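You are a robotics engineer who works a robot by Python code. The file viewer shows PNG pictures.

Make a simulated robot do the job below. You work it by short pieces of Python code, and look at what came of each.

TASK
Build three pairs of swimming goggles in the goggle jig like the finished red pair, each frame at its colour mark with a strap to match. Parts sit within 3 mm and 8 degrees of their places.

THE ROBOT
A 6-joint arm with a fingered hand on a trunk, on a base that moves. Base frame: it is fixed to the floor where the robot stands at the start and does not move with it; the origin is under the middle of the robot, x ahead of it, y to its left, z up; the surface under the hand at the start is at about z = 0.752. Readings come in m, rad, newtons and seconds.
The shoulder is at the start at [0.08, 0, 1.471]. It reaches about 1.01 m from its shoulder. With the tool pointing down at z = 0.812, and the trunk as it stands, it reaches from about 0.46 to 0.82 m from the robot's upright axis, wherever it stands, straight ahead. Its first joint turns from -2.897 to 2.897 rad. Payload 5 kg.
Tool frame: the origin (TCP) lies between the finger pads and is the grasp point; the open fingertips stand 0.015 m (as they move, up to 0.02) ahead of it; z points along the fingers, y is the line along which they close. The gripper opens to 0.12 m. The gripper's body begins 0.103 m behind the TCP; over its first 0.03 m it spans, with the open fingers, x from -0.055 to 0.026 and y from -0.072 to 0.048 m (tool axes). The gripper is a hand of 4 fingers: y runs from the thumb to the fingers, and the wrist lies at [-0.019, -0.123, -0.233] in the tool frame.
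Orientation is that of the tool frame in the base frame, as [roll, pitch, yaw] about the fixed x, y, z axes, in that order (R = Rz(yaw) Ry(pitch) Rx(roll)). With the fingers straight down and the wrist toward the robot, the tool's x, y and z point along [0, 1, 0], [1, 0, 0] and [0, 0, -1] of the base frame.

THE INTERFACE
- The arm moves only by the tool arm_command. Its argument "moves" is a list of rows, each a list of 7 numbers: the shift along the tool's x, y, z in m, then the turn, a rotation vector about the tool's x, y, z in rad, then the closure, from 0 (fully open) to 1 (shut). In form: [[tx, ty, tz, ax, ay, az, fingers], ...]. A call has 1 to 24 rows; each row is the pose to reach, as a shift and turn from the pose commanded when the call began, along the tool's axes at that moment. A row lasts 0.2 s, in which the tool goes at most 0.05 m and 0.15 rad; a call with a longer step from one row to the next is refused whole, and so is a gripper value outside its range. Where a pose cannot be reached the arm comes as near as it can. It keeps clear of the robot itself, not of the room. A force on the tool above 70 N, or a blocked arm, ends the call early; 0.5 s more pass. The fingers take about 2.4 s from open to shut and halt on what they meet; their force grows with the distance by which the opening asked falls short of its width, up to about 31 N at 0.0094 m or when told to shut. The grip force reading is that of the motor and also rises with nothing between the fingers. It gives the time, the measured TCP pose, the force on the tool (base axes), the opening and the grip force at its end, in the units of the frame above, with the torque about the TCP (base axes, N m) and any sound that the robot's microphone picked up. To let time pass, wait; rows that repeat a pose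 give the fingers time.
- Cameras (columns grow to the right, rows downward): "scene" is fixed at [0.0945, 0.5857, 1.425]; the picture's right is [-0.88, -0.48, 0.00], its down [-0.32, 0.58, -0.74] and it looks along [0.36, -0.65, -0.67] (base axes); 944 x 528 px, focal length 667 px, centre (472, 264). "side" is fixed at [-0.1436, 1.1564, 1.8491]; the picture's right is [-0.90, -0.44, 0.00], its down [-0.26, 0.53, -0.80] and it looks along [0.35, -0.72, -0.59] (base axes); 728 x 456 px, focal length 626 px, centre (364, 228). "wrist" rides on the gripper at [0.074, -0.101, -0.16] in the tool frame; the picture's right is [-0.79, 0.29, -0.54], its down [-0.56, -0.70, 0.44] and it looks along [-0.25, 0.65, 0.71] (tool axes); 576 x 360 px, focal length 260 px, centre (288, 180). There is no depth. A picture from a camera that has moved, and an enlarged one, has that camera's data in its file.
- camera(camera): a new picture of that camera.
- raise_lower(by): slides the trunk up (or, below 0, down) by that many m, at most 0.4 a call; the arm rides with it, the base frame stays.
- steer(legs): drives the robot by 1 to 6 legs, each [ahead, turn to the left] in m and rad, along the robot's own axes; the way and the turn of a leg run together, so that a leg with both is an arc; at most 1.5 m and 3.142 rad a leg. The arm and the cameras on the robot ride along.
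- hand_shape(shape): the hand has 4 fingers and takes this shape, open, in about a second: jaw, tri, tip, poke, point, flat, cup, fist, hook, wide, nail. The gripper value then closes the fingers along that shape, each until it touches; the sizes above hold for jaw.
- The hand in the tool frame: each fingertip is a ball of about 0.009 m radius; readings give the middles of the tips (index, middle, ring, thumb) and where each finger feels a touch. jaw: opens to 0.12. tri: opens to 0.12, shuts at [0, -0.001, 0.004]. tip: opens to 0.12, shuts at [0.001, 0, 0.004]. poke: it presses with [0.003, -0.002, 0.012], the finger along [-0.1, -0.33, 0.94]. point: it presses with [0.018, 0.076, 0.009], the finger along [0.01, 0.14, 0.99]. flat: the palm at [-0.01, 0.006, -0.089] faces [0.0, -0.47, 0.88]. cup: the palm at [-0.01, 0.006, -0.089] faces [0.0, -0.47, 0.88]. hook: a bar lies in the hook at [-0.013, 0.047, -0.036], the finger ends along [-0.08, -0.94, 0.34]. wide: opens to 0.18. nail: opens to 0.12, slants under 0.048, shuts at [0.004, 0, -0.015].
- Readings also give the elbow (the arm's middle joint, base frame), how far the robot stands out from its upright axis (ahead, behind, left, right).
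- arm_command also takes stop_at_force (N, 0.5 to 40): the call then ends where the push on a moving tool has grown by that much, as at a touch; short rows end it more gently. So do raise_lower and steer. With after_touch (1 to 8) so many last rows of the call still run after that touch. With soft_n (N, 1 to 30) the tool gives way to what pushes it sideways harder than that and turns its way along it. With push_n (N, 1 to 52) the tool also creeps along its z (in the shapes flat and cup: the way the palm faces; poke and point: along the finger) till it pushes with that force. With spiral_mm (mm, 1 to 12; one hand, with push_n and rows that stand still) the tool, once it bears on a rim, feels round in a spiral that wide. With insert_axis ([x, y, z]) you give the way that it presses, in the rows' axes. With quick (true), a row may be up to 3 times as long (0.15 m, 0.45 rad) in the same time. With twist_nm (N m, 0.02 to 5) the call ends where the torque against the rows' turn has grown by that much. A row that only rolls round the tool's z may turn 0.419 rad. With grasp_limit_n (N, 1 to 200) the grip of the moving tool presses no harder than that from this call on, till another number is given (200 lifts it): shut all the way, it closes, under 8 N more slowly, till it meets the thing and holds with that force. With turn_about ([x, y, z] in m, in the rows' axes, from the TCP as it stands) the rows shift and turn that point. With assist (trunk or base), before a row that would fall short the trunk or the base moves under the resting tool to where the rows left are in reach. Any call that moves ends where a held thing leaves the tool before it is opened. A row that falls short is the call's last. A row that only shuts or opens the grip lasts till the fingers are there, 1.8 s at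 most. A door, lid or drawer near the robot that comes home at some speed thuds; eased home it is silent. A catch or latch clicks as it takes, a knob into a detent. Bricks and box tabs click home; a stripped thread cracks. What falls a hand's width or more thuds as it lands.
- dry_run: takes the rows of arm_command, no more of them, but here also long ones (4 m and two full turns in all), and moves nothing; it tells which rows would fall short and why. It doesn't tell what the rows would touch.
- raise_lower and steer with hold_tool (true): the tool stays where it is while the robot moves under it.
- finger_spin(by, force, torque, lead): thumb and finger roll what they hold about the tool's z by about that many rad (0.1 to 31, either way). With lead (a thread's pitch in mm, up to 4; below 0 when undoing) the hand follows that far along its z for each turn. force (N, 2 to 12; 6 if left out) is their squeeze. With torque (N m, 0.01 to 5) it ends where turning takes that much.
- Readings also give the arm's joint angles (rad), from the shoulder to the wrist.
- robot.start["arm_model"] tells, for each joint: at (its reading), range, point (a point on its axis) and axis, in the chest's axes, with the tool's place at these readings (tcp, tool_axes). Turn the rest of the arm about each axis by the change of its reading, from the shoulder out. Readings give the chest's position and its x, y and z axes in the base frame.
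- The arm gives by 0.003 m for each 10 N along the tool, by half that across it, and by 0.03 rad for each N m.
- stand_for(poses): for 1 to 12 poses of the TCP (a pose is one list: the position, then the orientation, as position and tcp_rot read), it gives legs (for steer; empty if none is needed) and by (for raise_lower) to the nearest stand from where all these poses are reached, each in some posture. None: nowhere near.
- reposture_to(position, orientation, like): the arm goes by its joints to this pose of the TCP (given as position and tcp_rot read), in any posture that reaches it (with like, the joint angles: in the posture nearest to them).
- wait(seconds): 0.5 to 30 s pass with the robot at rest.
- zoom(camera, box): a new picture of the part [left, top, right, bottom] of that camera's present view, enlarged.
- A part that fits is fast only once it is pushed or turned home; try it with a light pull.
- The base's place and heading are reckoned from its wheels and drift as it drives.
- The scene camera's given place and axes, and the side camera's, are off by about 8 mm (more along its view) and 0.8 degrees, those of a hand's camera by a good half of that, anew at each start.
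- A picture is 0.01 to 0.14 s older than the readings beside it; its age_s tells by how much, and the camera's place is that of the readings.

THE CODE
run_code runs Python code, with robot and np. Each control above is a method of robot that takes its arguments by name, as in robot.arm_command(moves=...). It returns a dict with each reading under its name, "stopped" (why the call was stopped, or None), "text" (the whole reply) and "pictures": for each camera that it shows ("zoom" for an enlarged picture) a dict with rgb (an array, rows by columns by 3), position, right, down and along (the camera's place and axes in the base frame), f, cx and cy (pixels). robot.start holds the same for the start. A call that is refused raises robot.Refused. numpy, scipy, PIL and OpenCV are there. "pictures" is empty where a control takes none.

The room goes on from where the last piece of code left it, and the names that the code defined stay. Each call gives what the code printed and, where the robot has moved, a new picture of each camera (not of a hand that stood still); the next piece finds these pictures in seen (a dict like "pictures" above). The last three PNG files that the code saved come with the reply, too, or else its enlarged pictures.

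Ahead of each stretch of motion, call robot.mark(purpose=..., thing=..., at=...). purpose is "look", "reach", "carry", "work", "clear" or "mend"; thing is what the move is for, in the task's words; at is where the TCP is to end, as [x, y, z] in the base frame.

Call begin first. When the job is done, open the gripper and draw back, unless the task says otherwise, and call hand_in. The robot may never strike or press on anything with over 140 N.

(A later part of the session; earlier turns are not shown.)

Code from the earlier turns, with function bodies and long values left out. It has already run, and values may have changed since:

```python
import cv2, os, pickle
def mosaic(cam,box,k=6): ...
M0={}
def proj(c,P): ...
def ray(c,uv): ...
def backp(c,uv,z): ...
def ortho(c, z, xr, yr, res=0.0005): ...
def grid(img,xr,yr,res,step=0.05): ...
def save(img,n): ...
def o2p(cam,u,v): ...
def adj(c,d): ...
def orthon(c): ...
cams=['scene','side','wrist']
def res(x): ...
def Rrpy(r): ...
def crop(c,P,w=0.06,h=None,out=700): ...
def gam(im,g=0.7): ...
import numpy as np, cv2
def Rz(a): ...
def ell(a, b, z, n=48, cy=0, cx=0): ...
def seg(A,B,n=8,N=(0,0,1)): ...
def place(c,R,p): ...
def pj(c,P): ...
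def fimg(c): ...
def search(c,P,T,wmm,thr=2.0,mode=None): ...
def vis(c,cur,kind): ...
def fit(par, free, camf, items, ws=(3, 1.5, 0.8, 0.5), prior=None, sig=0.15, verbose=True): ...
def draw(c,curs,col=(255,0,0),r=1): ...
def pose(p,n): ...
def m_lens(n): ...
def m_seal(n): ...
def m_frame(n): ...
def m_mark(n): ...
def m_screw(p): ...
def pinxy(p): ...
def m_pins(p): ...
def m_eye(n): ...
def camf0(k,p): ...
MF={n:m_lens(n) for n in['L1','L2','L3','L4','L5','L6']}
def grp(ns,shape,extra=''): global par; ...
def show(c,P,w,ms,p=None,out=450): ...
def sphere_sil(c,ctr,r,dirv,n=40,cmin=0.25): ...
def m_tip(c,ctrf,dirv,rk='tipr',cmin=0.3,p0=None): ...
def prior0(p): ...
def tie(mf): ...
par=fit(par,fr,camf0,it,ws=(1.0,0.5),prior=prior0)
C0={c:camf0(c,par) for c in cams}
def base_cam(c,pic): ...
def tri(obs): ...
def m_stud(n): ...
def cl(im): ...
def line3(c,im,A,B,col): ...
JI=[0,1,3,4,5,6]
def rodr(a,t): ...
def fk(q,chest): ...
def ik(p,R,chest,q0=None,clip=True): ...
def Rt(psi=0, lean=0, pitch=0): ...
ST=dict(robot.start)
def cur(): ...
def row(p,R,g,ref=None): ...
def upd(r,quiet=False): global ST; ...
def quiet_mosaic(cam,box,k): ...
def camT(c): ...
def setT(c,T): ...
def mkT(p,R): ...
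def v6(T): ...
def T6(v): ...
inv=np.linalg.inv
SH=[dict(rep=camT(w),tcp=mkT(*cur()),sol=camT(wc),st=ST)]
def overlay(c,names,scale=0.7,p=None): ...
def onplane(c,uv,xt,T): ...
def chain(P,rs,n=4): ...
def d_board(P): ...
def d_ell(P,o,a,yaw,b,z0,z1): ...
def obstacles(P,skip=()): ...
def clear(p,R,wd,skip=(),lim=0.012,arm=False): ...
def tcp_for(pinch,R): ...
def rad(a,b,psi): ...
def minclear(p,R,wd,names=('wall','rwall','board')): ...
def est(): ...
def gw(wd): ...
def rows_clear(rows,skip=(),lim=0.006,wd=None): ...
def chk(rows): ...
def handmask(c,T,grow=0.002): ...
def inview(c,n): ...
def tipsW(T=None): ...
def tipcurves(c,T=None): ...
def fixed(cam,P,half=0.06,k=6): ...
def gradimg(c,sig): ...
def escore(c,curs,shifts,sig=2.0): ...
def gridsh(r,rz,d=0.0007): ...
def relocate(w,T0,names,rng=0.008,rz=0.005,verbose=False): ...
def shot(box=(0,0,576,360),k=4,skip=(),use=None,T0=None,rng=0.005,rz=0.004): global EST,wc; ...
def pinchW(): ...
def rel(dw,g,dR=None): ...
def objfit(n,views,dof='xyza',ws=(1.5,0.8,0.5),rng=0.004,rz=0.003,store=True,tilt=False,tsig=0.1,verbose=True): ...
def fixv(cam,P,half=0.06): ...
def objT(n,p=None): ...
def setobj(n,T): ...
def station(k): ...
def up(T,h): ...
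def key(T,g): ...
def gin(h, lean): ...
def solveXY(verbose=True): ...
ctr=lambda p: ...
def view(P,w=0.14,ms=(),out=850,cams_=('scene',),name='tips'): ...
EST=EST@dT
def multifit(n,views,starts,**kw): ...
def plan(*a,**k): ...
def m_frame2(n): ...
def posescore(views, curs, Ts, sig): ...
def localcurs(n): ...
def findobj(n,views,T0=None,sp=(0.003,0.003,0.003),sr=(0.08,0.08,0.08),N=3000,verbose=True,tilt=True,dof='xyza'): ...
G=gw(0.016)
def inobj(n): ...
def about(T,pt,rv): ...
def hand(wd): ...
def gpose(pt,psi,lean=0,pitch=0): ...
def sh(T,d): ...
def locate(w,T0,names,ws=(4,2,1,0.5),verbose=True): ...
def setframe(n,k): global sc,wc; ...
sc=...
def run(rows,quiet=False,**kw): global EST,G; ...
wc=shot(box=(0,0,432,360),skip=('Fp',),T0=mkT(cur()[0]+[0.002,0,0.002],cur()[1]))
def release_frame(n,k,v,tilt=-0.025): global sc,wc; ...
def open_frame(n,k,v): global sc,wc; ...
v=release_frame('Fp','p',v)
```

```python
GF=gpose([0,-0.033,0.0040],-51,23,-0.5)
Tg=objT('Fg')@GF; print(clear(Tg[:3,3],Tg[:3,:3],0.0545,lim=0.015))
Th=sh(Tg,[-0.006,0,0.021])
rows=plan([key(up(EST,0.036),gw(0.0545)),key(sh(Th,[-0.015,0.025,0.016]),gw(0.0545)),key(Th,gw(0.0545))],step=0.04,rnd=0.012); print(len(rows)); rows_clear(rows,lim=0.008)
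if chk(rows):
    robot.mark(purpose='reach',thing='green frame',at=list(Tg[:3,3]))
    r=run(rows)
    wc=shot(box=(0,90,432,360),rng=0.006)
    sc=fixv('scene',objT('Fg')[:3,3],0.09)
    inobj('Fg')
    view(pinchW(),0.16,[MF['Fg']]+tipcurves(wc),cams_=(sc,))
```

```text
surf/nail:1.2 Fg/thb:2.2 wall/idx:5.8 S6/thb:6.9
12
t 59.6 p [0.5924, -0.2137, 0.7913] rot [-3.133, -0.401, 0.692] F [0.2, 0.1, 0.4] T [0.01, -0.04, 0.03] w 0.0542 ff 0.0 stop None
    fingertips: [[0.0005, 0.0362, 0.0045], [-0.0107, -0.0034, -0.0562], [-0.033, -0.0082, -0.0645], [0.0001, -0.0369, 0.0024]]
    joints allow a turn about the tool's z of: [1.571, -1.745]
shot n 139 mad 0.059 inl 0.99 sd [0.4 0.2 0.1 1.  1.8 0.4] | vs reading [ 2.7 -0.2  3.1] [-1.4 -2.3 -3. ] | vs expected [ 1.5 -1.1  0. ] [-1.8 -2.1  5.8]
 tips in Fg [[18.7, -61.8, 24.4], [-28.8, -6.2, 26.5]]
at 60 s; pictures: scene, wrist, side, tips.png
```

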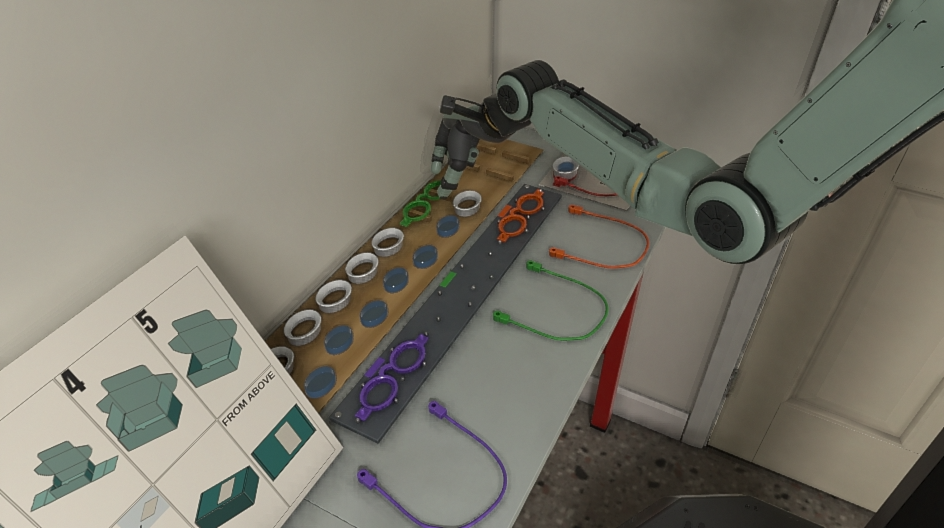

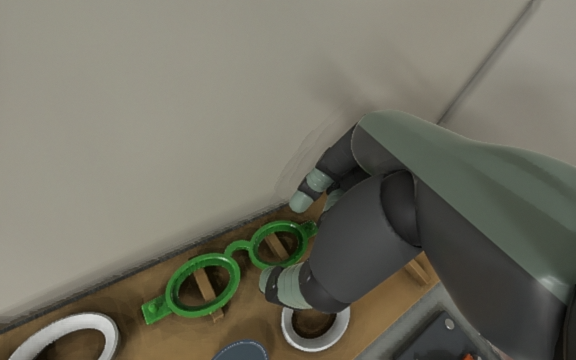

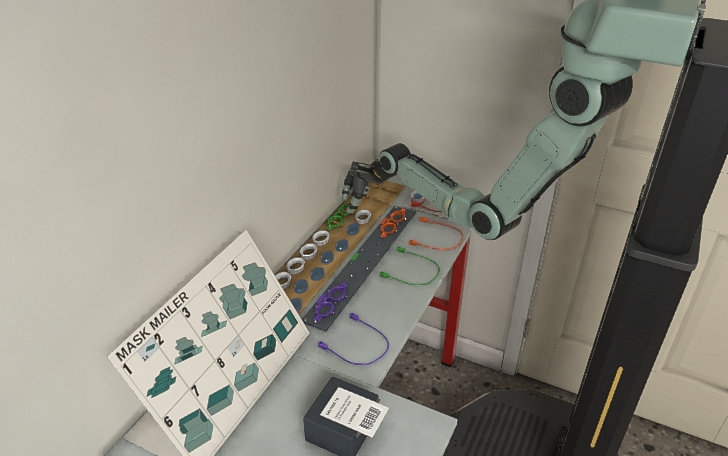

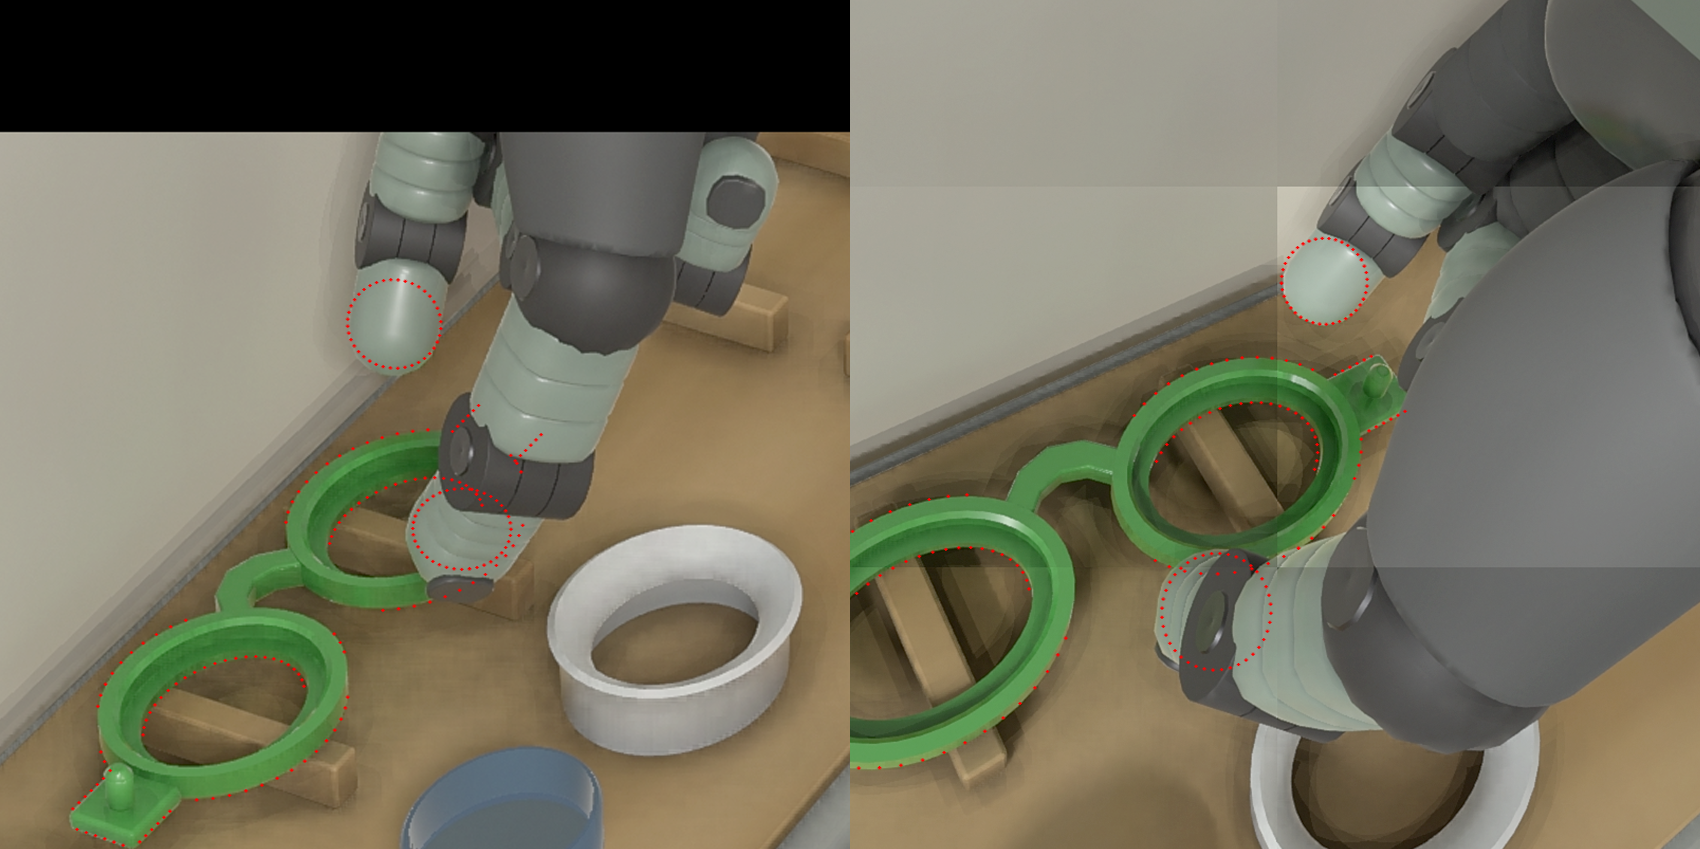

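```python
Tg=sh(objT('Fg')@GF,[-0.0006,0,0])
rows=plan([key(sh(Tg,[-0.0005,0,0.012]),G),key(Tg,G)],step=0.005,rnd=0.002)
r=run(rows,stop_at_force=3)
wc=shot(box=(0,90,432,360)); inobj('Fg')
e=(objT('Fg')@GF)[:3,3]-EST[:3,3]; print('err',np.round(e*1000,1))
if r['stopped'] is None and np.abs(e).max()<0.002:
    r=run([rel(e,gw(0.051)),rel(e,1.0)],grasp_limit_n=8)
    H=inv(EST)@objT('Fg'); TF=objT('Fg')
    robot.mark(purpose='carry',thing='green frame',at=list((up(station('g'),0.006)@inv(H))[:3,3]))
    r=run([rel(v,1.0) for v in([0,0,0.003],[0,0,0.009],[-0.002,0,0.017],[-0.005,0,0.024],[-0.008,0.001,0.028])])
    wc=shot(box=(0,90,432,360),skip=('Fg',))
    sc=fixv('scene',TF[:3,3],0.09)
    findobj('Fg',[wc,sc],EST@H,sp=(0.002,0.002,0.004),sr=(0.08,0.08,0.08))
    inobj('Fg')
view(objT('Fg')[:3,3],0.17,[MF['Fg']]+tipcurves(wc),cams_=(sc,))
```

```text
t 61.1 p [0.5973, -0.2128, 0.7722] rot [-3.134, -0.403, 0.68] F [-0.4, 0.0, 0.2] T [-0.01, 0.0, -0.03] w 0.0542 ff 0.1 stop None
    fingertips: [[0.0005, 0.0362, 0.0045], [-0.0107, -0.0034, -0.0562], [-0.033, -0.0082, -0.0645], [0.0001, -0.0369, 0.0024]]
    joints allow a turn about the tool's z of: [1.571, -1.571]
shot n 139 mad 0.051 inl 0.98 sd [0.3 0.2 0.1 1.  1.7 0.4] | vs reading [2.1 0.9 1.8] [-2.1 -1.  -0.6] | vs expected [0.3 1.  0.6] [-1.9 -2.8 -4.2]
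 tips in Fg [[22.7, -60.0, 4.0], [-24.2, -3.9, 6.1]]
err [ 0.3 -1.  -0.6]
t 62.6 p [0.5981, -0.2144, 0.7715] rot [-3.135, -0.402, 0.683] F [-0.6, 0.9, 1.8] T [0.01, 0.02, 0.02] w 0.0421 ff 7.6 stop None
    fingertips: [[0.0014, 0.0283, 0.0049], [-0.0105, -0.0045, -0.0623], [-0.0338, -0.0083, -0.0712], [-0.0003, -0.0316, 0.0027]]
    touch: [[-0.0017, 0.0218, 0.005], -, -, [0.001, -0.025, 0.0062]]
    joints allow a turn about the tool's z of: [1.571, -1.571]
t 64.0 p [0.5905, -0.2102, 0.7989] rot [-3.135, -0.402, 0.683] F [0.5, 0.0, -1.2] T [-0.03, 0.0, 0.02] w 0.0404 ff 7.7 stop None
    fingertips: [[-0.0003, 0.0282, 0.0047], [-0.0109, -0.0033, -0.0689], [-0.0331, -0.0053, -0.0782], [0.0005, -0.0309, 0.0048]]
    touch: [[-0.0009, 0.0222, 0.0058], -, -, [0.0008, -0.0242, 0.0054]]
    joints allow a turn about the tool's z of: [1.745, -1.745]
shot n 82 mad 0.030 inl 1.00 sd [0.5 0.3 0.1 1.5 2.1 0.4] | vs reading [ 0.7 -1.1  2.2] [ 1.2 -1.7 -3.3] | vs expected [-0.4  0.6 -0.3] [ 1.9 -0.5 -0.2]
Fg n 107 mad 0.051 inl 0.96 pos [ 0.595  -0.178   0.7907] yaw -0.093 tilt -0.047 0.041 | moved [ 2.4 -1.  -2.9] sd [0.1 0.1 0.1 1.1 1.3 4.9]
 tips in Fg [[20.0, -52.8, 3.8], [-20.9, -10.1, 5.0]] touch [ 15.7 -48.5   2.6] touch [-15.8 -14.5   4.5]
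at 64 s; pictures: scene, wrist, side, tips.png
```

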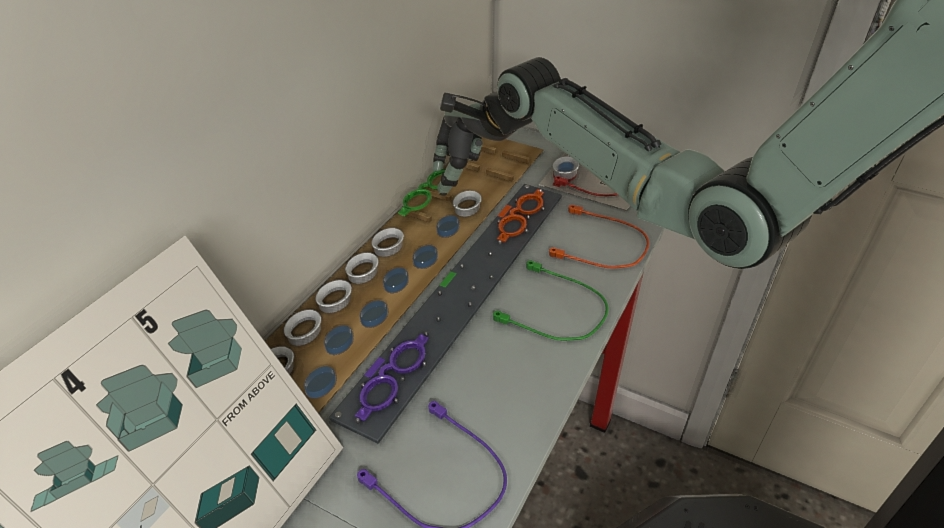

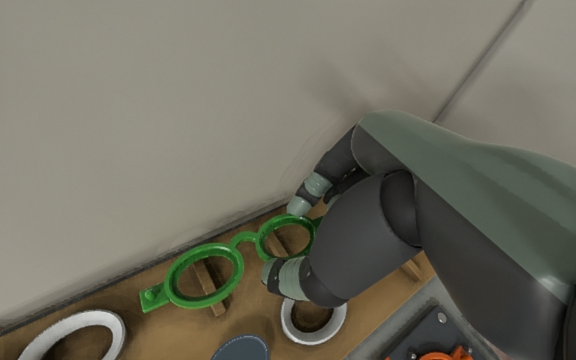

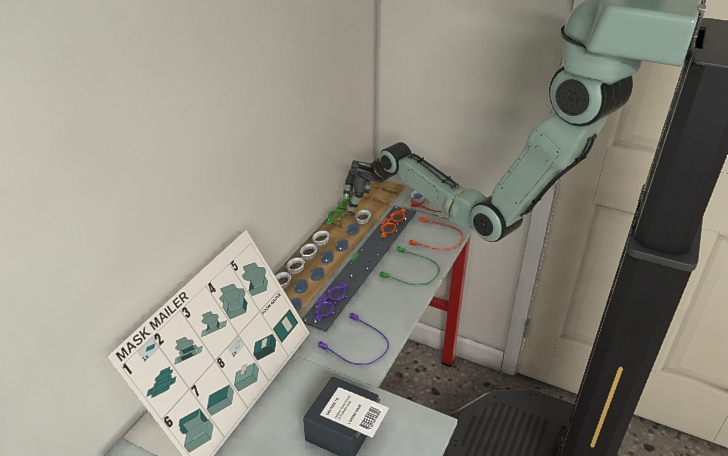

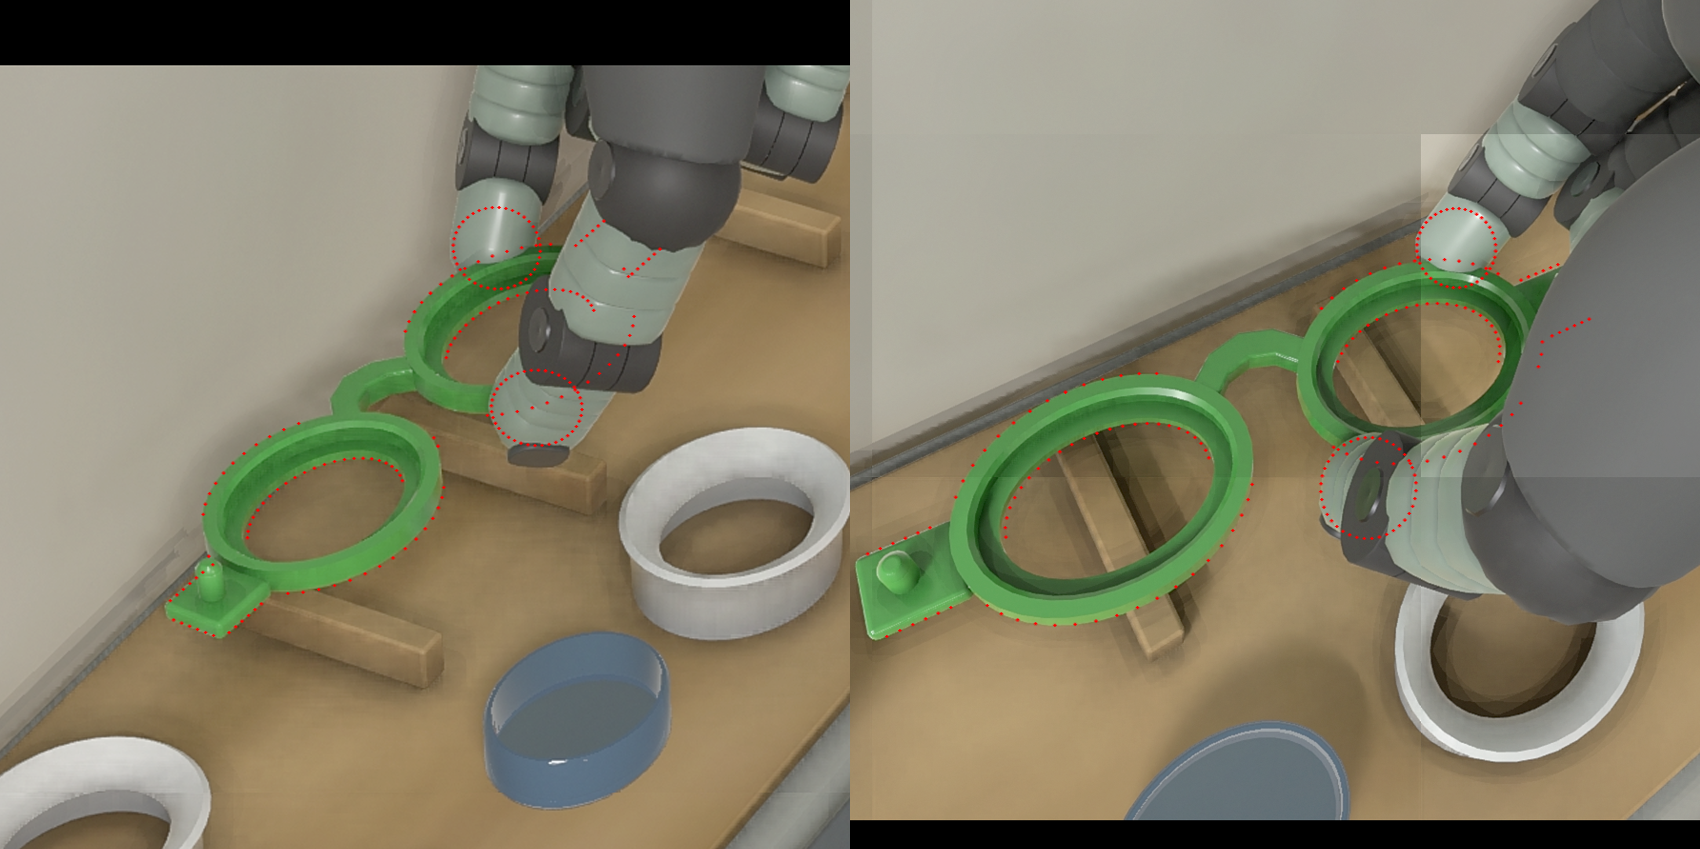

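```python
H=inv(EST)@objT('Fg')
Fh=station('g')@T6(np.array([0,0,0.014,-0.06,0.01,0])); Tt=Fh@inv(H)
a=sh(Tt,[0.10,-0.11,0.024]); b=sh(Tt,[0.015,-0.015,0.018])
rows=plan([key(a,1),key(b,1),key(Tt,1)],step=0.038,rnd=0.015); print(len(rows)); rows_clear(rows,skip=('Fg',),wd=0.044,lim=0.008)
if chk(rows):
    r=run(rows)
    wc=shot(box=(0,0,432,360),skip=('Fg',),rng=0.006)
    sc=fixv('scene',Fh[:3,3],0.09)
    findobj('Fg',[wc,sc],EST@H,sp=(0.002,0.002,0.003),sr=(0.05,0.05,0.05))
    v=v6(inv(station('g'))@objT('Fg')); print('in station axes',np.round(v*1000,1))
    if np.abs(v[:2]).max()<0.005 and v[2]>0.01:
        H=inv(EST)@objT('Fg')
        Ft=station('g')@T6(np.array([0,0,0.0063,-0.065,0.01,0])); Tt=Ft@inv(H)
        r=run(plan([key(up(Tt,0.005),1),key(Tt,1)],step=0.004,astep=0.05,rnd=0.001),stop_at_force=3)
        wc=shot(box=(0,0,432,360),skip=('Fg',)); sc=fixv('scene',Ft[:3,3],0.09)
        findobj('Fg',[wc,sc],EST@H,sp=(0.001,0.001,0.002),sr=(0.03,0.03,0.02))
        v=v6(inv(station('g'))@objT('Fg')); print('in station axes',np.round(v*1000,1))
        if abs(v[0])<0.001 and abs(v[1])<0.0012 and abs(v[5])<0.018 and v[2]<0.008: open_frame('Fg','g',v*0.6)
    view(objT('Fg')[:3,3],0.17,[MF['Fg'],MF['P']],cams_=(sc,))
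```

```text
8
t 66.0 p [0.4463, -0.068, 0.7827] rot [3.123, -0.413, 0.783] F [-1.3, 0.1, 0.0] T [0.02, -0.07, 0.0] w 0.0404 ff 8.1 stop None
    fingertips: [[-0.0003, 0.0282, 0.0047], [-0.0109, -0.0033, -0.0689], [-0.0331, -0.0053, -0.0782], [0.0005, -0.0309, 0.0048]]
    touch: [[-0.0013, 0.0217, 0.0055], -, -, [0.0012, -0.0244, 0.0051]]
    joints allow a turn about the tool's z of: [1.571, -2.967]
shot n 415 mad 0.040 inl 1.00 sd [0.1 0.1 0.1 0.3 0.3 0.2] | vs reading [ 1.  -0.2  1.3] [ 0.7 -1.4 -0. ] | vs expected [ 0.6 -0.8  0.1] [-0.1  2.6 -3.9]
Fg n 112 mad 0.067 inl 0.93 pos [ 0.4477 -0.0345  0.7749] yaw -0.007 tilt -0.068 0.047 | moved [-0.6  0.2  1.5] sd [0.  0.1 0.1 0.8 1.1 4.1]
in station axes [  0.1  -0.6  15.6 -68.2  47.3  -9.7]
t 67.4 p [0.4461, -0.0677, 0.7758] rot [3.098, -0.441, 0.812] F [-1.0, -0.3, 0.0] T [-0.01, -0.02, 0.01] w 0.0404 ff 8.2 stop stopped in row 4: the force on the tool changed by as much as was asked; the commanded pose now lies on the row's line, as far along as the tool got
    fingertips: [[-0.0003, 0.0282, 0.0047], [-0.0109, -0.0033, -0.0689], [-0.0331, -0.0053, -0.0782], [0.0005, -0.0309, 0.0048]]
    touch: [[-0.0017, 0.0219, 0.0053], -, -, [-0.0004, -0.0251, 0.006]]
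    joints allow a turn about the tool's z of: [1.745, -2.967]
    stopped in row 4: the force on the tool changed by as much as was asked; the commanded pose now lies on the row's line, as far along as the tool got
shot n 433 mad 0.036 inl 1.00 sd [0.1 0.1 0.1 0.2 0.3 0.2] | vs reading [ 0.8 -0.7  1.4] [ 0.9  1.2 -0.4] | vs expected [-0.2 -0.5  0.1] [ 0.9  1.2 -0.4]
Fg n 138 mad 0.076 inl 0.94 pos [ 0.4478 -0.035   0.7667] yaw 0.011 tilt -0.059 -0.030 | moved [ 0.8 -0.3 -1.5] sd [0.  0.  0.1 0.8 1.3 3.9]
in station axes [  0.2  -1.1   7.4 -59.2 -29.7   8.4]
t 68.9 p [0.4464, -0.0669, 0.7752] rot [3.101, -0.442, 0.813] F [1.3, -0.8, 0.9] T [0.04, 0.02, 0.02] w 0.0557 ff 0.0 stop None
    fingertips: [[-0.0003, 0.0351, 0.0048], [-0.01, -0.004, -0.0559], [-0.032, -0.0076, -0.0663], [0.0003, -0.0397, 0.0038]]
    touch: [-, -, -, [-0.0082, -0.0427, 0.0149]]
    joints allow a turn about the tool's z of: [1.745, -2.967]
shot n 442 mad 0.037 inl 1.00 sd [0.1 0.1 0.1 0.2 0.3 0.2] | vs reading [ 0.1 -0.7  2.1] [-1.5 -0.1 -2.7] | vs expected [-0.3  0.2  0.2] [ 0.2 -0.  -0.1]
Fg n 134 mad 0.063 inl 0.99 pos [ 0.4477 -0.0333  0.7597] yaw 0.015 tilt 0.004 -0.010 | moved [ 0.1  0.6 -0.6] sd [0.  0.1 0.1 1.  1.4 3.9]
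in station axes [  0.1   0.6   0.4   4.3 -10.2  11.8]
at 69 s; pictures: scene, wrist, side, tips.png
```

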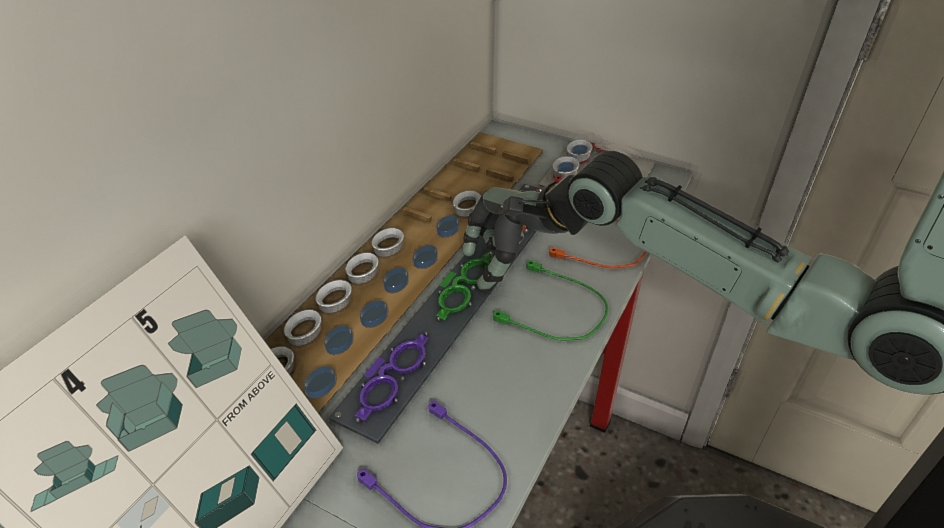

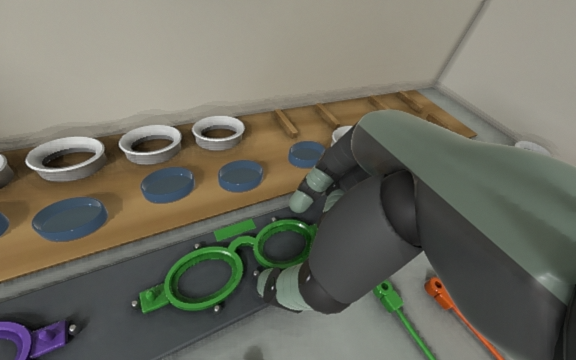

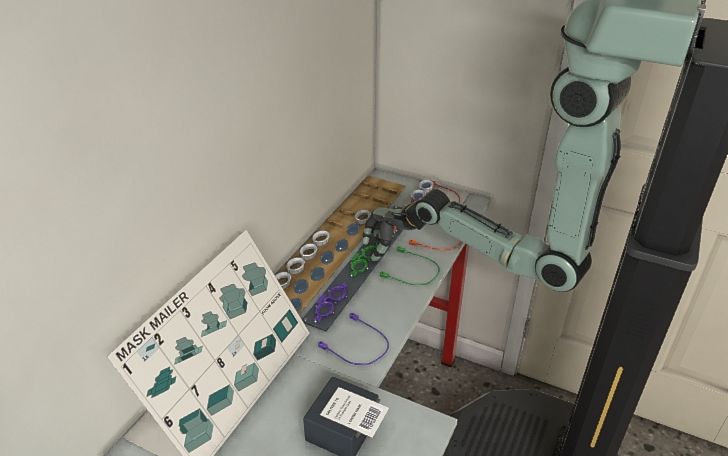

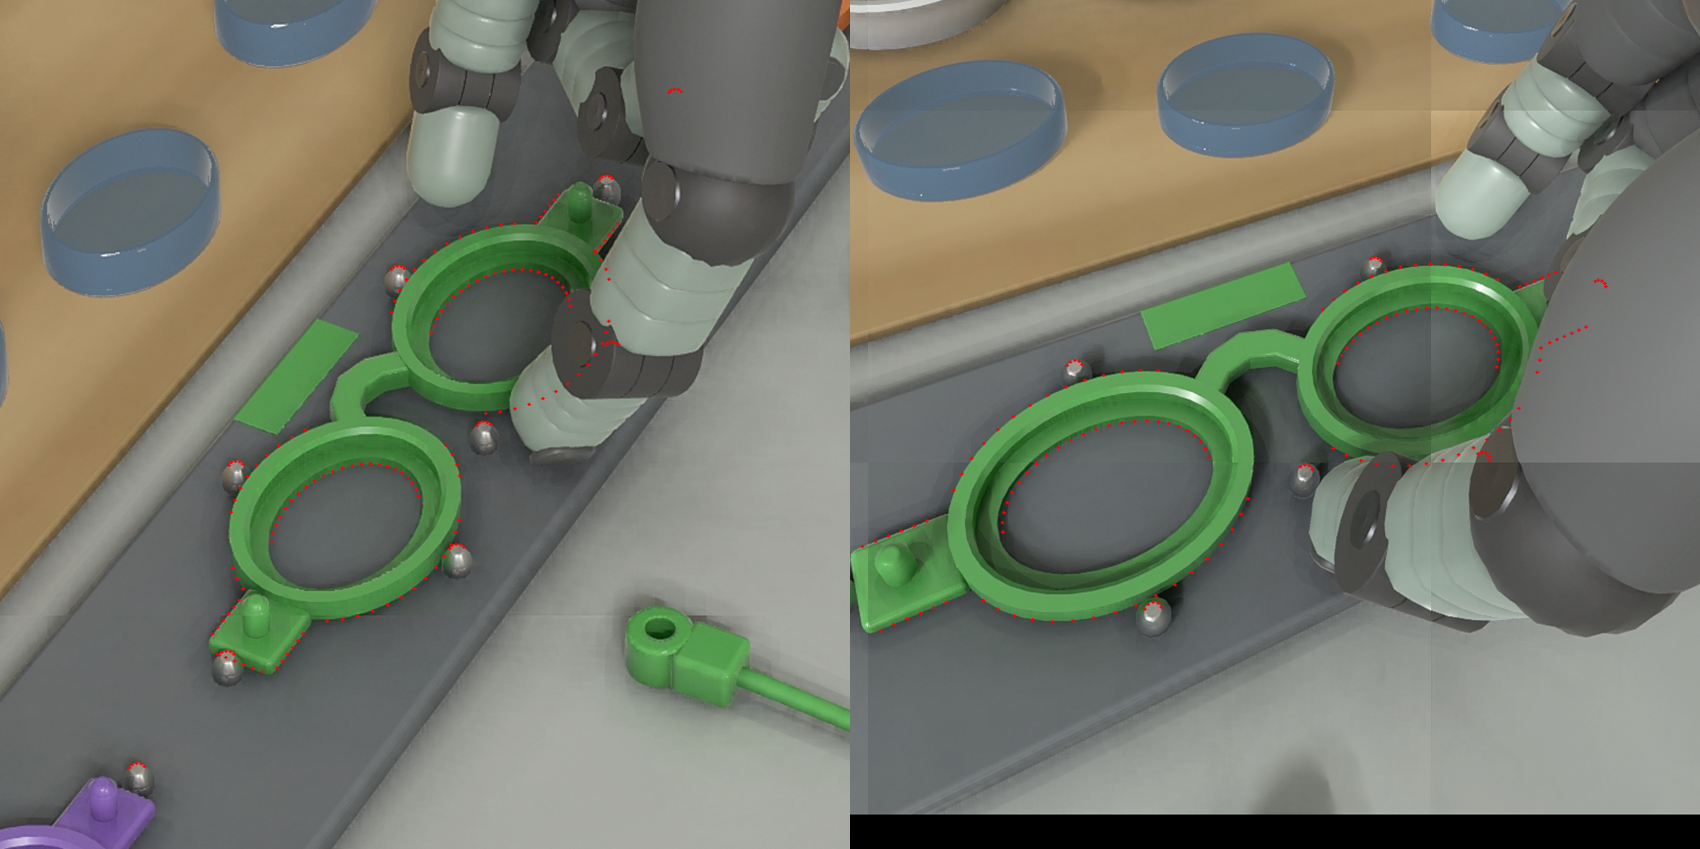

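```python
for n in('Fo','Fp','Fg'):
    par[n+'rx']=par[n+'ry']=0.
for c in M0: fimg(M0[c])
S0={c:dict(C0[c]) for c in cams}
MF['Fr']=m_frame2('Fr')
for n in('Sr1','Sr2'): MF[n]=m_seal(n)
for n in('Er1','Er2'): MF[n]=m_eye(n)
par['Eh']=0.0102
vs=[S0['scene'],S0['side']]
for n,y in(('Sr1',-0.372),('Sr2',-0.438)):
    setobj(n,mkT([0.432,y,0.7605],np.eye(3))); findobj(n,vs,sp=(0.004,0.004,0.0003),sr=(0.001,0.001,0.03),tilt=False,dof='xya')
setobj('Fr',mkT([par['Sr1x'],(par['Sr1y']+par['Sr2y'])/2,par['Sr1z']-0.006],np.eye(3)))
def m_near(n):
    def f(p): return [c for c in MF['Fr'](p) if c[1]=='near']
    return f
setobj('Er1',mkT([par['Frx'],par['Fry']+0.068,par['Frz']+0.003],np.eye(3))); findobj('Er1',vs,sp=(0.002,0.002,0.0002),sr=(0.001,0.001,0.1),tilt=False,dof='xya')
save(np.hstack([show(S0['scene'],[0.43,-0.37,0.765],0.1,[MF['Sr1'],MF['Sr2'],m_near('Fr'),MF['Er1']],out=1000)]),'sample')
print(par['Er1x']-par['Frx'],par['Er1y']-par['Fry'])
for n in('Fr','Sr1','Sr2','Er1','Er2'): MF.pop(n)
ch=np.array(ST['chest position'])
def stud(k,s): return objT('F'+k)@T6(np.array([0,s*0.068,0.003,0,0,0]))
for psi in(-90,90):
  for n,k,s_ in(('Eg1','g',1),('Eg2','g',-1),('Eo1','o',1),('Eo2','o',-1),('Ep1','p',1),('Ep2','p',-1)):
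    o=[]
    for T0_ in(objT(n),stud(k,s_),up(objT(n),0.04)):
        T=T0_@gpose([-0.002,0,0.0106],psi)
        q,e,m=ik(T[:3,3],T[:3,:3],ch,np.array(ST['joint angles'])[JI] if psi<0 else None)
        t=robot.dry_run(moves=[row(T[:3,3],T[:3,:3],0.8,est())])['text']
        o.append(('ok' if t.startswith('every') else t[25:110])+' m%.2f '%m+clear(T[:3,3],T[:3,:3],0.02,skip=[x for x in MF if x[0] in 'EF'],lim=0.02).replace('surf/nail','s'))
    print(psi,n,o)
```

```text
Sr1 n 109 mad 0.038 inl 0.95 pos [ 0.433  -0.3772  0.7612] yaw 0.015 tilt -0.001 0.001 | moved [ 1.  -5.2  0.7] sd [0.  0.  5.1]
Sr2 n 109 mad 0.025 inl 0.97 pos [ 0.4332 -0.4434  0.761 ] yaw 0.012 tilt -0.001 0.002 | moved [ 1.2 -5.4  0.5] sd [0.  0.  5.1]
Er1 n 130 mad 0.093 inl 0.85 pos [ 0.4335 -0.3439  0.7581] yaw -0.025 tilt 0.002 0.002 | moved [ 0.5 -1.6 -0.2] sd [0.  0.  5.5]
0.0005111740012833099 0.066417625152984
-90 Eg1 ['ok m0.11 s:-0.9', 'ok m0.11 pins/thb:1.7 s:2.5', 'ok m0.02 ']
-90 Eg2 ['ok m0.28 s:-0.9', 'ok m0.26 pins/idx:1.3 s:2.5', 'ok m0.19 ']
-90 Eo1 ['ok m0.41 s:-0.9', 'ok m0.32 pins/thb:1.4 s:3.1', 'ok m0.32 ']
-90 Eo2 ['ok m0.58 s:-0.9', 'ok m0.50 pins/idx:2.6 s:3.1', 'ok m0.48 ']
-90 Ep1 ['ok m0.00 s:-0.9 board/cam:16.2', 'ok m0.04 board/cam:-0.6 pins/thb:1.2 s:2.5', 'row 1: joint 5 at its end (1 is at the shoulder); short by 0.091 m and 0.279 rad; the m0.00 ']
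-90 Ep2 ['row 1: joint 5 at its end (1 is at the shoulder); short by 0.037 m and 0.157 rad; the m0.00 s:-0.9', 'ok m0.06 pins/idx:1.6 s:2.5', 'row 1: joint 5 at its end (1 is at the shoulder); short by 0.057 m and 0.244 rad; the m0.00 ']
90 Eg1 ['ok m0.11 s:-0.9', 'ok m0.21 pins/idx:2.2 s:2.5', 'ok m0.02 ']
90 Eg2 ['ok m0.03 s:-0.9', 'ok m0.11 pins/thb:0.5 s:2.5', 'row 1: joint 5 at its end (1 is at the shoulder); short by 0.006 m and 0.14 rad; the  m0.00 ']
90 Eo1 ['row 1: joint 5 at its end (1 is at the shoulder); short by 0.007 m and 0.122 rad; the m0.00 s:-0.9', 'ok m0.11 pins/idx:2.0 s:3.1', 'row 1: joint 5 at its end (1 is at the shoulder); short by 0.019 m and 0.349 rad; the m0.00 ']
90 Eo2 ['ok m0.04 s:-0.9', 'ok m0.26 pins/thb:1.7 s:3.1', 'row 1: joint 5 at its end (1 is at the shoulder); short by 0.026 m and 0.279 rad; the m0.00 ']
90 Ep1 ['ok m0.62 s:-0.9 board/rng:13.0', 'ok m0.43 board/rng:-1.4 pins/idx:1.8 s:2.5', 'ok m0.52 ']
90 Ep2 ['ok m0.45 s:-0.9', 'ok m0.27 pins/thb:0.8 s:2.5', 'ok m0.36 ']
at 69 s; pictures: scene, wrist, side, sample.png
```

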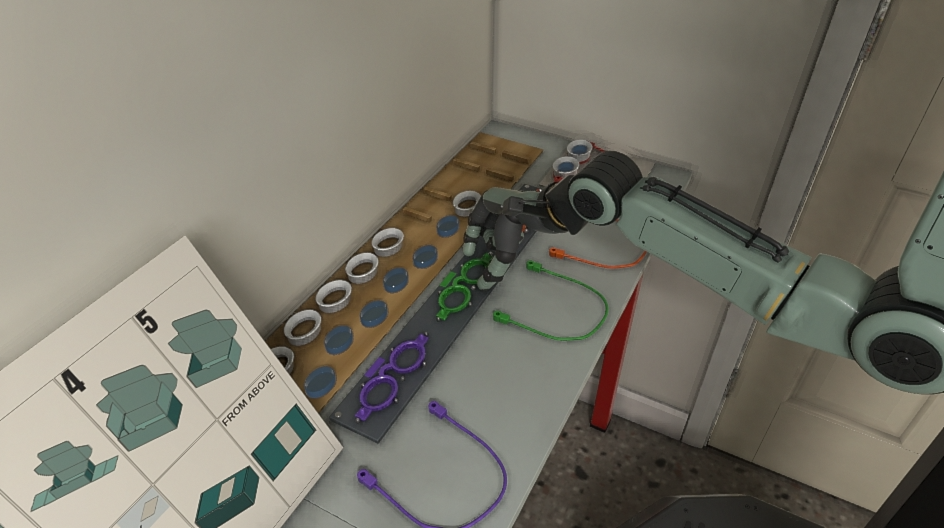

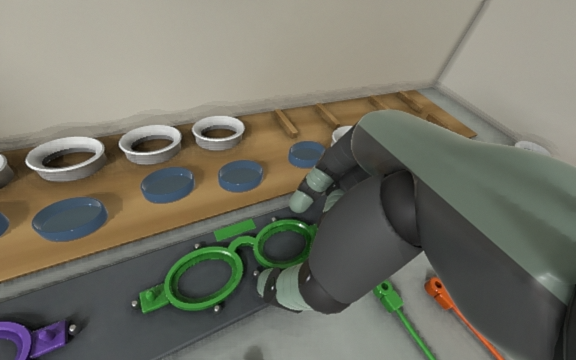

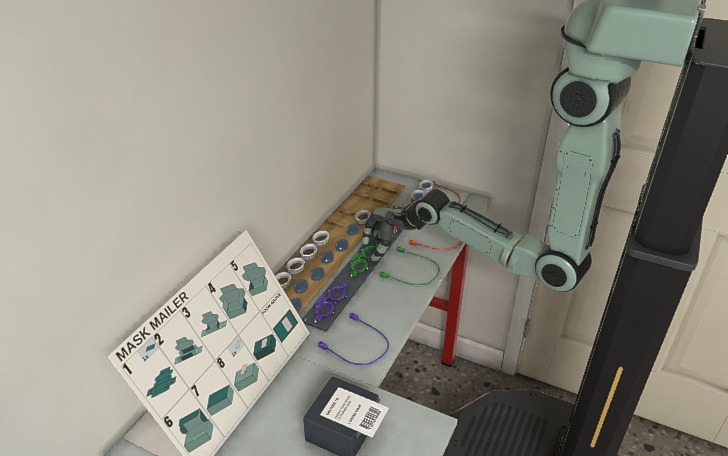

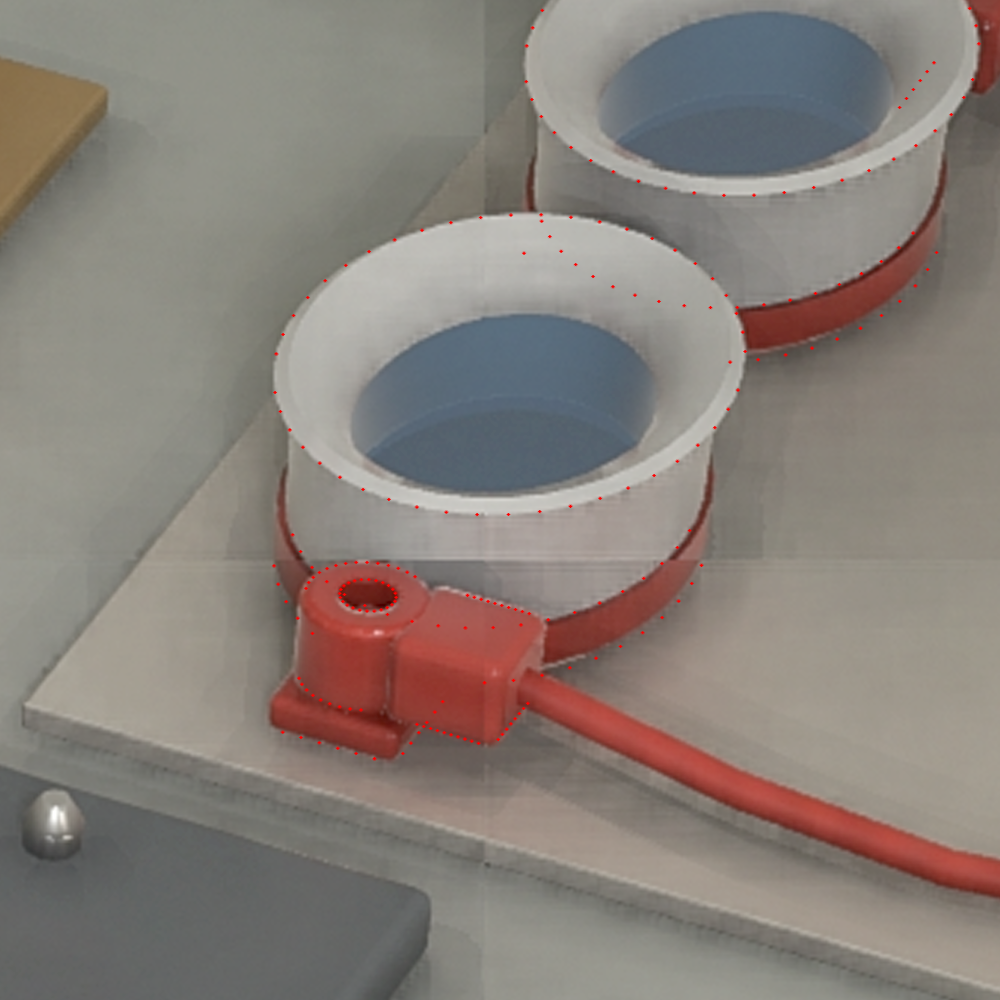

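```python
pickle.dump({k:v for k,v in par.items() if k[0]!='_'},open('/workdir/par.pkl','wb'))
ok=True
for n,k,s_,psi in(('Eg1','g',1,-88),('Eg2','g',-1,-88),('Eo1','o',1,-88),('Eo2','o',-1,-88),('Ep1','p',1,-77),('Ep2','p',-1,-85)):
    o=[]
    for T0_ in(objT(n),stud(k,s_),up(objT(n),0.04),up(stud(k,s_),0.035)):
        T=T0_@gpose([0,0,0.011],psi)
        q,e,m=ik(T[:3,3],T[:3,:3],ch+[0,0,0.11],np.array(ST['joint angles'])[JI])
        t=robot.dry_run(moves=[row(T[:3,3]-[0,0,0.11],T[:3,:3],0.8,est())])['text']
        o.append(('ok' if t.startswith('every') else t[25:110])+' m%.2f '%m+' '.join(x for x in clear(T[:3,3],T[:3,:3],0.02,lim=0.025).split() if x.startswith('board')))
    print(n,o)
for nm,T in(('S1',objT('S1')@gpose([0,0,0.012],-40,30)),('S2',objT('S2')@gpose([0,0,0.012],55,-35)),('S3',objT('S3')@gpose([0,0,0.012],55,-35)),('S5',objT('S5')@gpose([0,0,0.012],-55,20)),('S6',objT('S6')@gpose([0,0,0.012],0,0)),
             ('pL',objT('Fp')@gpose([0,0.033,0.018],55,-35)),('gL',objT('Fg')@gpose([0,0.033,0.018],55,-35)),('pR',objT('Fp')@gpose([0,-0.033,0.018],-40,30)),('gR0',objT('Fg')@gpose([0,-0.033,0.04],0,0))):
    q,e,m=ik(T[:3,3],T[:3,:3],ch+[0,0,0.11])
    t=robot.dry_run(moves=[row(T[:3,3]-[0,0,0.11],T[:3,:3],0.8,est())])['text']
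    print(nm,'ok' if t.startswith('every') else t[25:130],np.round(q,2),clear(T[:3,3],T[:3,:3],0.054,lim=0.012))
```

```text
Eg1 ['ok m0.39 ', 'ok m0.40 ', 'ok m0.29 ', 'ok m0.30 ']
Eg2 ['ok m0.56 ', 'ok m0.54 ', 'ok m0.47 ', 'ok m0.45 ']
Eo1 ['ok m0.69 ', 'ok m0.60 ', 'ok m0.60 ', 'ok m0.52 ']
Eo2 ['ok m0.87 ', 'ok m0.80 ', 'ok m0.77 ', 'ok m0.71 ']
Ep1 ['row 1: the arm is stretched; short by 0.008 m and 0.017 rad; the last pose is in reac m0.00 ', 'ok m0.44 board/thb:16.7', 'ok m0.26 ', 'ok m0.32 ']
Ep2 ['ok m0.23 ', 'ok m0.39 ', 'ok m0.10 ', 'ok m0.29 ']
S1 ok [-0.4   0.35  0.89 -0.66 -0.59  1.69] surf/nail:-1.1 S1/thb:1.9 S2/rng:3.7
S2 ok [-0.22  0.33  0.95  0.26 -0.44 -1.19] surf/nail:-0.5 S2/thb:0.1 S1/idx:4.2 wall/rng:4.5 S3/thb:5.7 L2/thb:8.9
S3 ok [-0.12  0.29  1.01  0.25 -0.46 -1.18] surf/nail:-0.5 S3/thb:0.1 S2/idx:0.9 wall/rng:1.6 S4/thb:8.5
S5 ok [ 0.02  0.33  0.98 -0.55 -0.74  1.41] surf/nail:-1.0 S5/thb:0.4 S4/thb:6.7 wall/idx:10.7
S6 ok [ 0.47  0.38  0.96  0.42 -0.81 -0.72] surf/nail:0.0 S6/thb:4.0
pL ok [-0.46 -0.04  1.46 -0.2  -0.57 -0.6 ] pins/thb:4.6 surf/nail:6.4 Fp/thb:6.5
gL ok [ 0.11 -0.13  1.55  0.53 -0.68 -1.58] pins/thb:4.8 surf/nail:6.3 Fg/thb:6.5
pR ok [-0.31 -0.12  1.51 -0.48 -0.68  1.44] surf/nail:5.8 Fp/thb:7.3 pins/thb:10.1
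gR0 ok [ 0.24 -0.02  1.59  0.19 -0.95 -0.31]
at 69 s; pictures: scene, wrist, side
```

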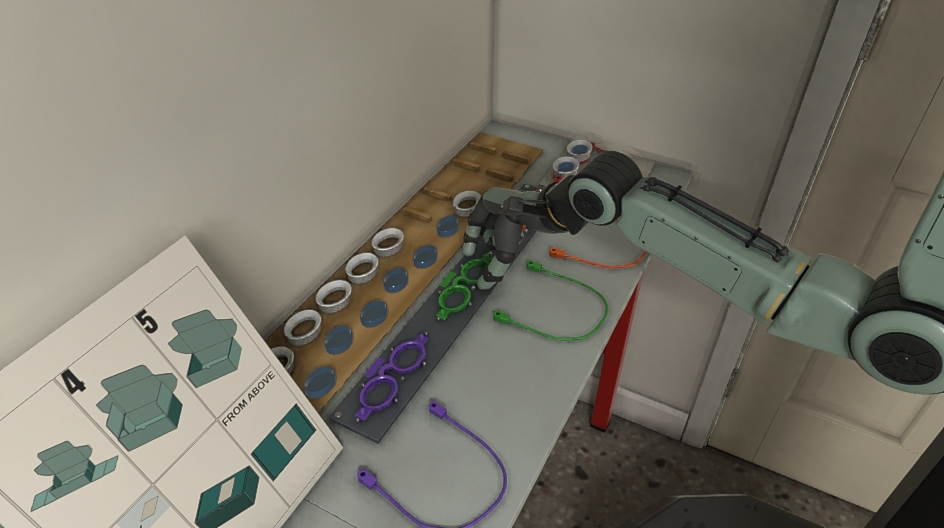

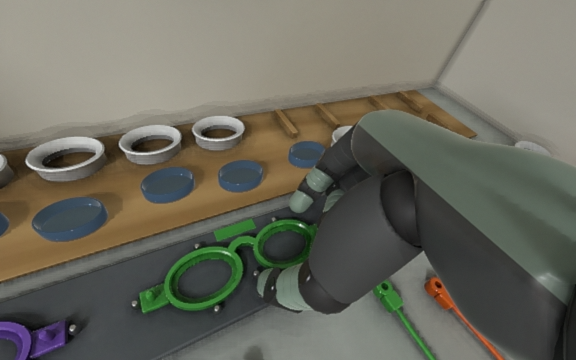

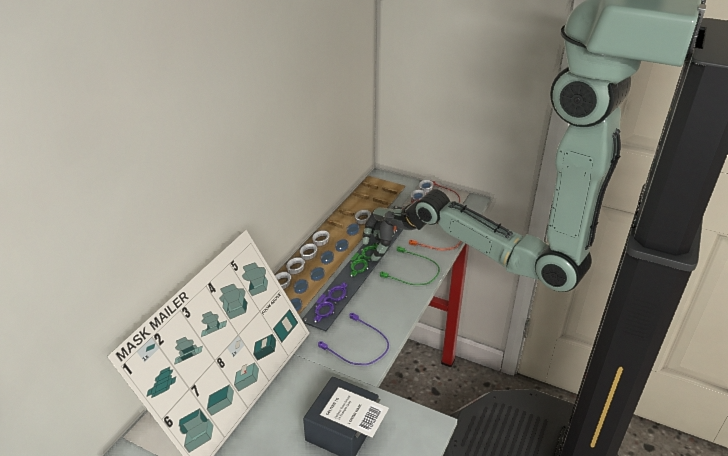

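```python
GE=gpose([0,0,0.0108],-88)
Tg=objT('Eg1')@GE
robot.mark(purpose='reach',thing='green strap',at=list(Tg[:3,3]))
b=cur()[0]; r=upd(robot.raise_lower(by=0.08)); EST=sh(EST,[0,0,0.08])
Th=up(Tg,0.018)
rows=plan([key(sh(Th,[0.005,-0.005,0.025]),gw(0.022)),key(Th,gw(0.02))],step=0.03,rnd=0.012); print(len(rows)); rows_clear(rows,lim=0.008)
if chk(rows):
    r=run(rows)
    wc=shot(box=(0,0,432,360),rng=0.007,rz=0.006,skip=('Eg1',))
    sc=fixv('scene',objT('Eg1')[:3,3],0.05)
    findobj('Eg1',[wc,sc],sp=(0.0005,0.0005,0.0005),sr=(0.01,0.01,0.02))
    inobj('Eg1')
    view(pinchW()-[0,0,0.008],0.09,[MF['Eg1']]+tipcurves(wc),cams_=(sc,))
```

```text
t 70.5 p [0.446, -0.0676, 0.8557] rot [3.098, -0.438, 0.812] F [0.4, 0.4, -0.7] T [0.0, 0.01, 0.0] w 0.0546 ff 0.0 stop None
    fingertips: [[-0.0003, 0.0351, 0.0048], [-0.01, -0.004, -0.0559], [-0.032, -0.0076, -0.0663], [-0.0009, -0.0382, 0.0041]]
10
t 72.9 p [0.3773, -0.0018, 0.7832] rot [3.14, 0.001, 0.06] F [0.1, -0.9, -0.4] T [-0.02, 0.03, -0.01] w 0.0232 ff 6.2 stop None
    fingertips: [[0.0005, 0.0193, 0.0044], [-0.0116, -0.0051, -0.0554], [-0.032, -0.0076, -0.0663], [-0.0003, -0.0197, 0.0033]]
    joints allow a turn about the tool's z of: [0.698, -4.014]
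shot n 630 mad 0.059 inl 0.96 sd [0.  0.  0.1 0.2 0.2 0.1] | vs reading [ 3.1 -0.4  0.9] [-0.3 -0.4 -0.7] | vs expected [ 1.2  0.5 -0.5] [-1.9  0.5  0.5]
Eg1 n 61 mad 0.035 inl 1.00 pos [ 0.3801 -0.0035  0.7507] yaw 0.037 tilt 0.022 -0.003 | moved [ 0.4 -0.7 -1.1] sd [ 0.1  0.2  0.1 11.  18.9 10.9]
 tips in Eg1 [[1.4, -17.4, 29.4], [-0.3, 21.6, 29.6]]
at 73 s; pictures: scene, wrist, side, tips.png
```

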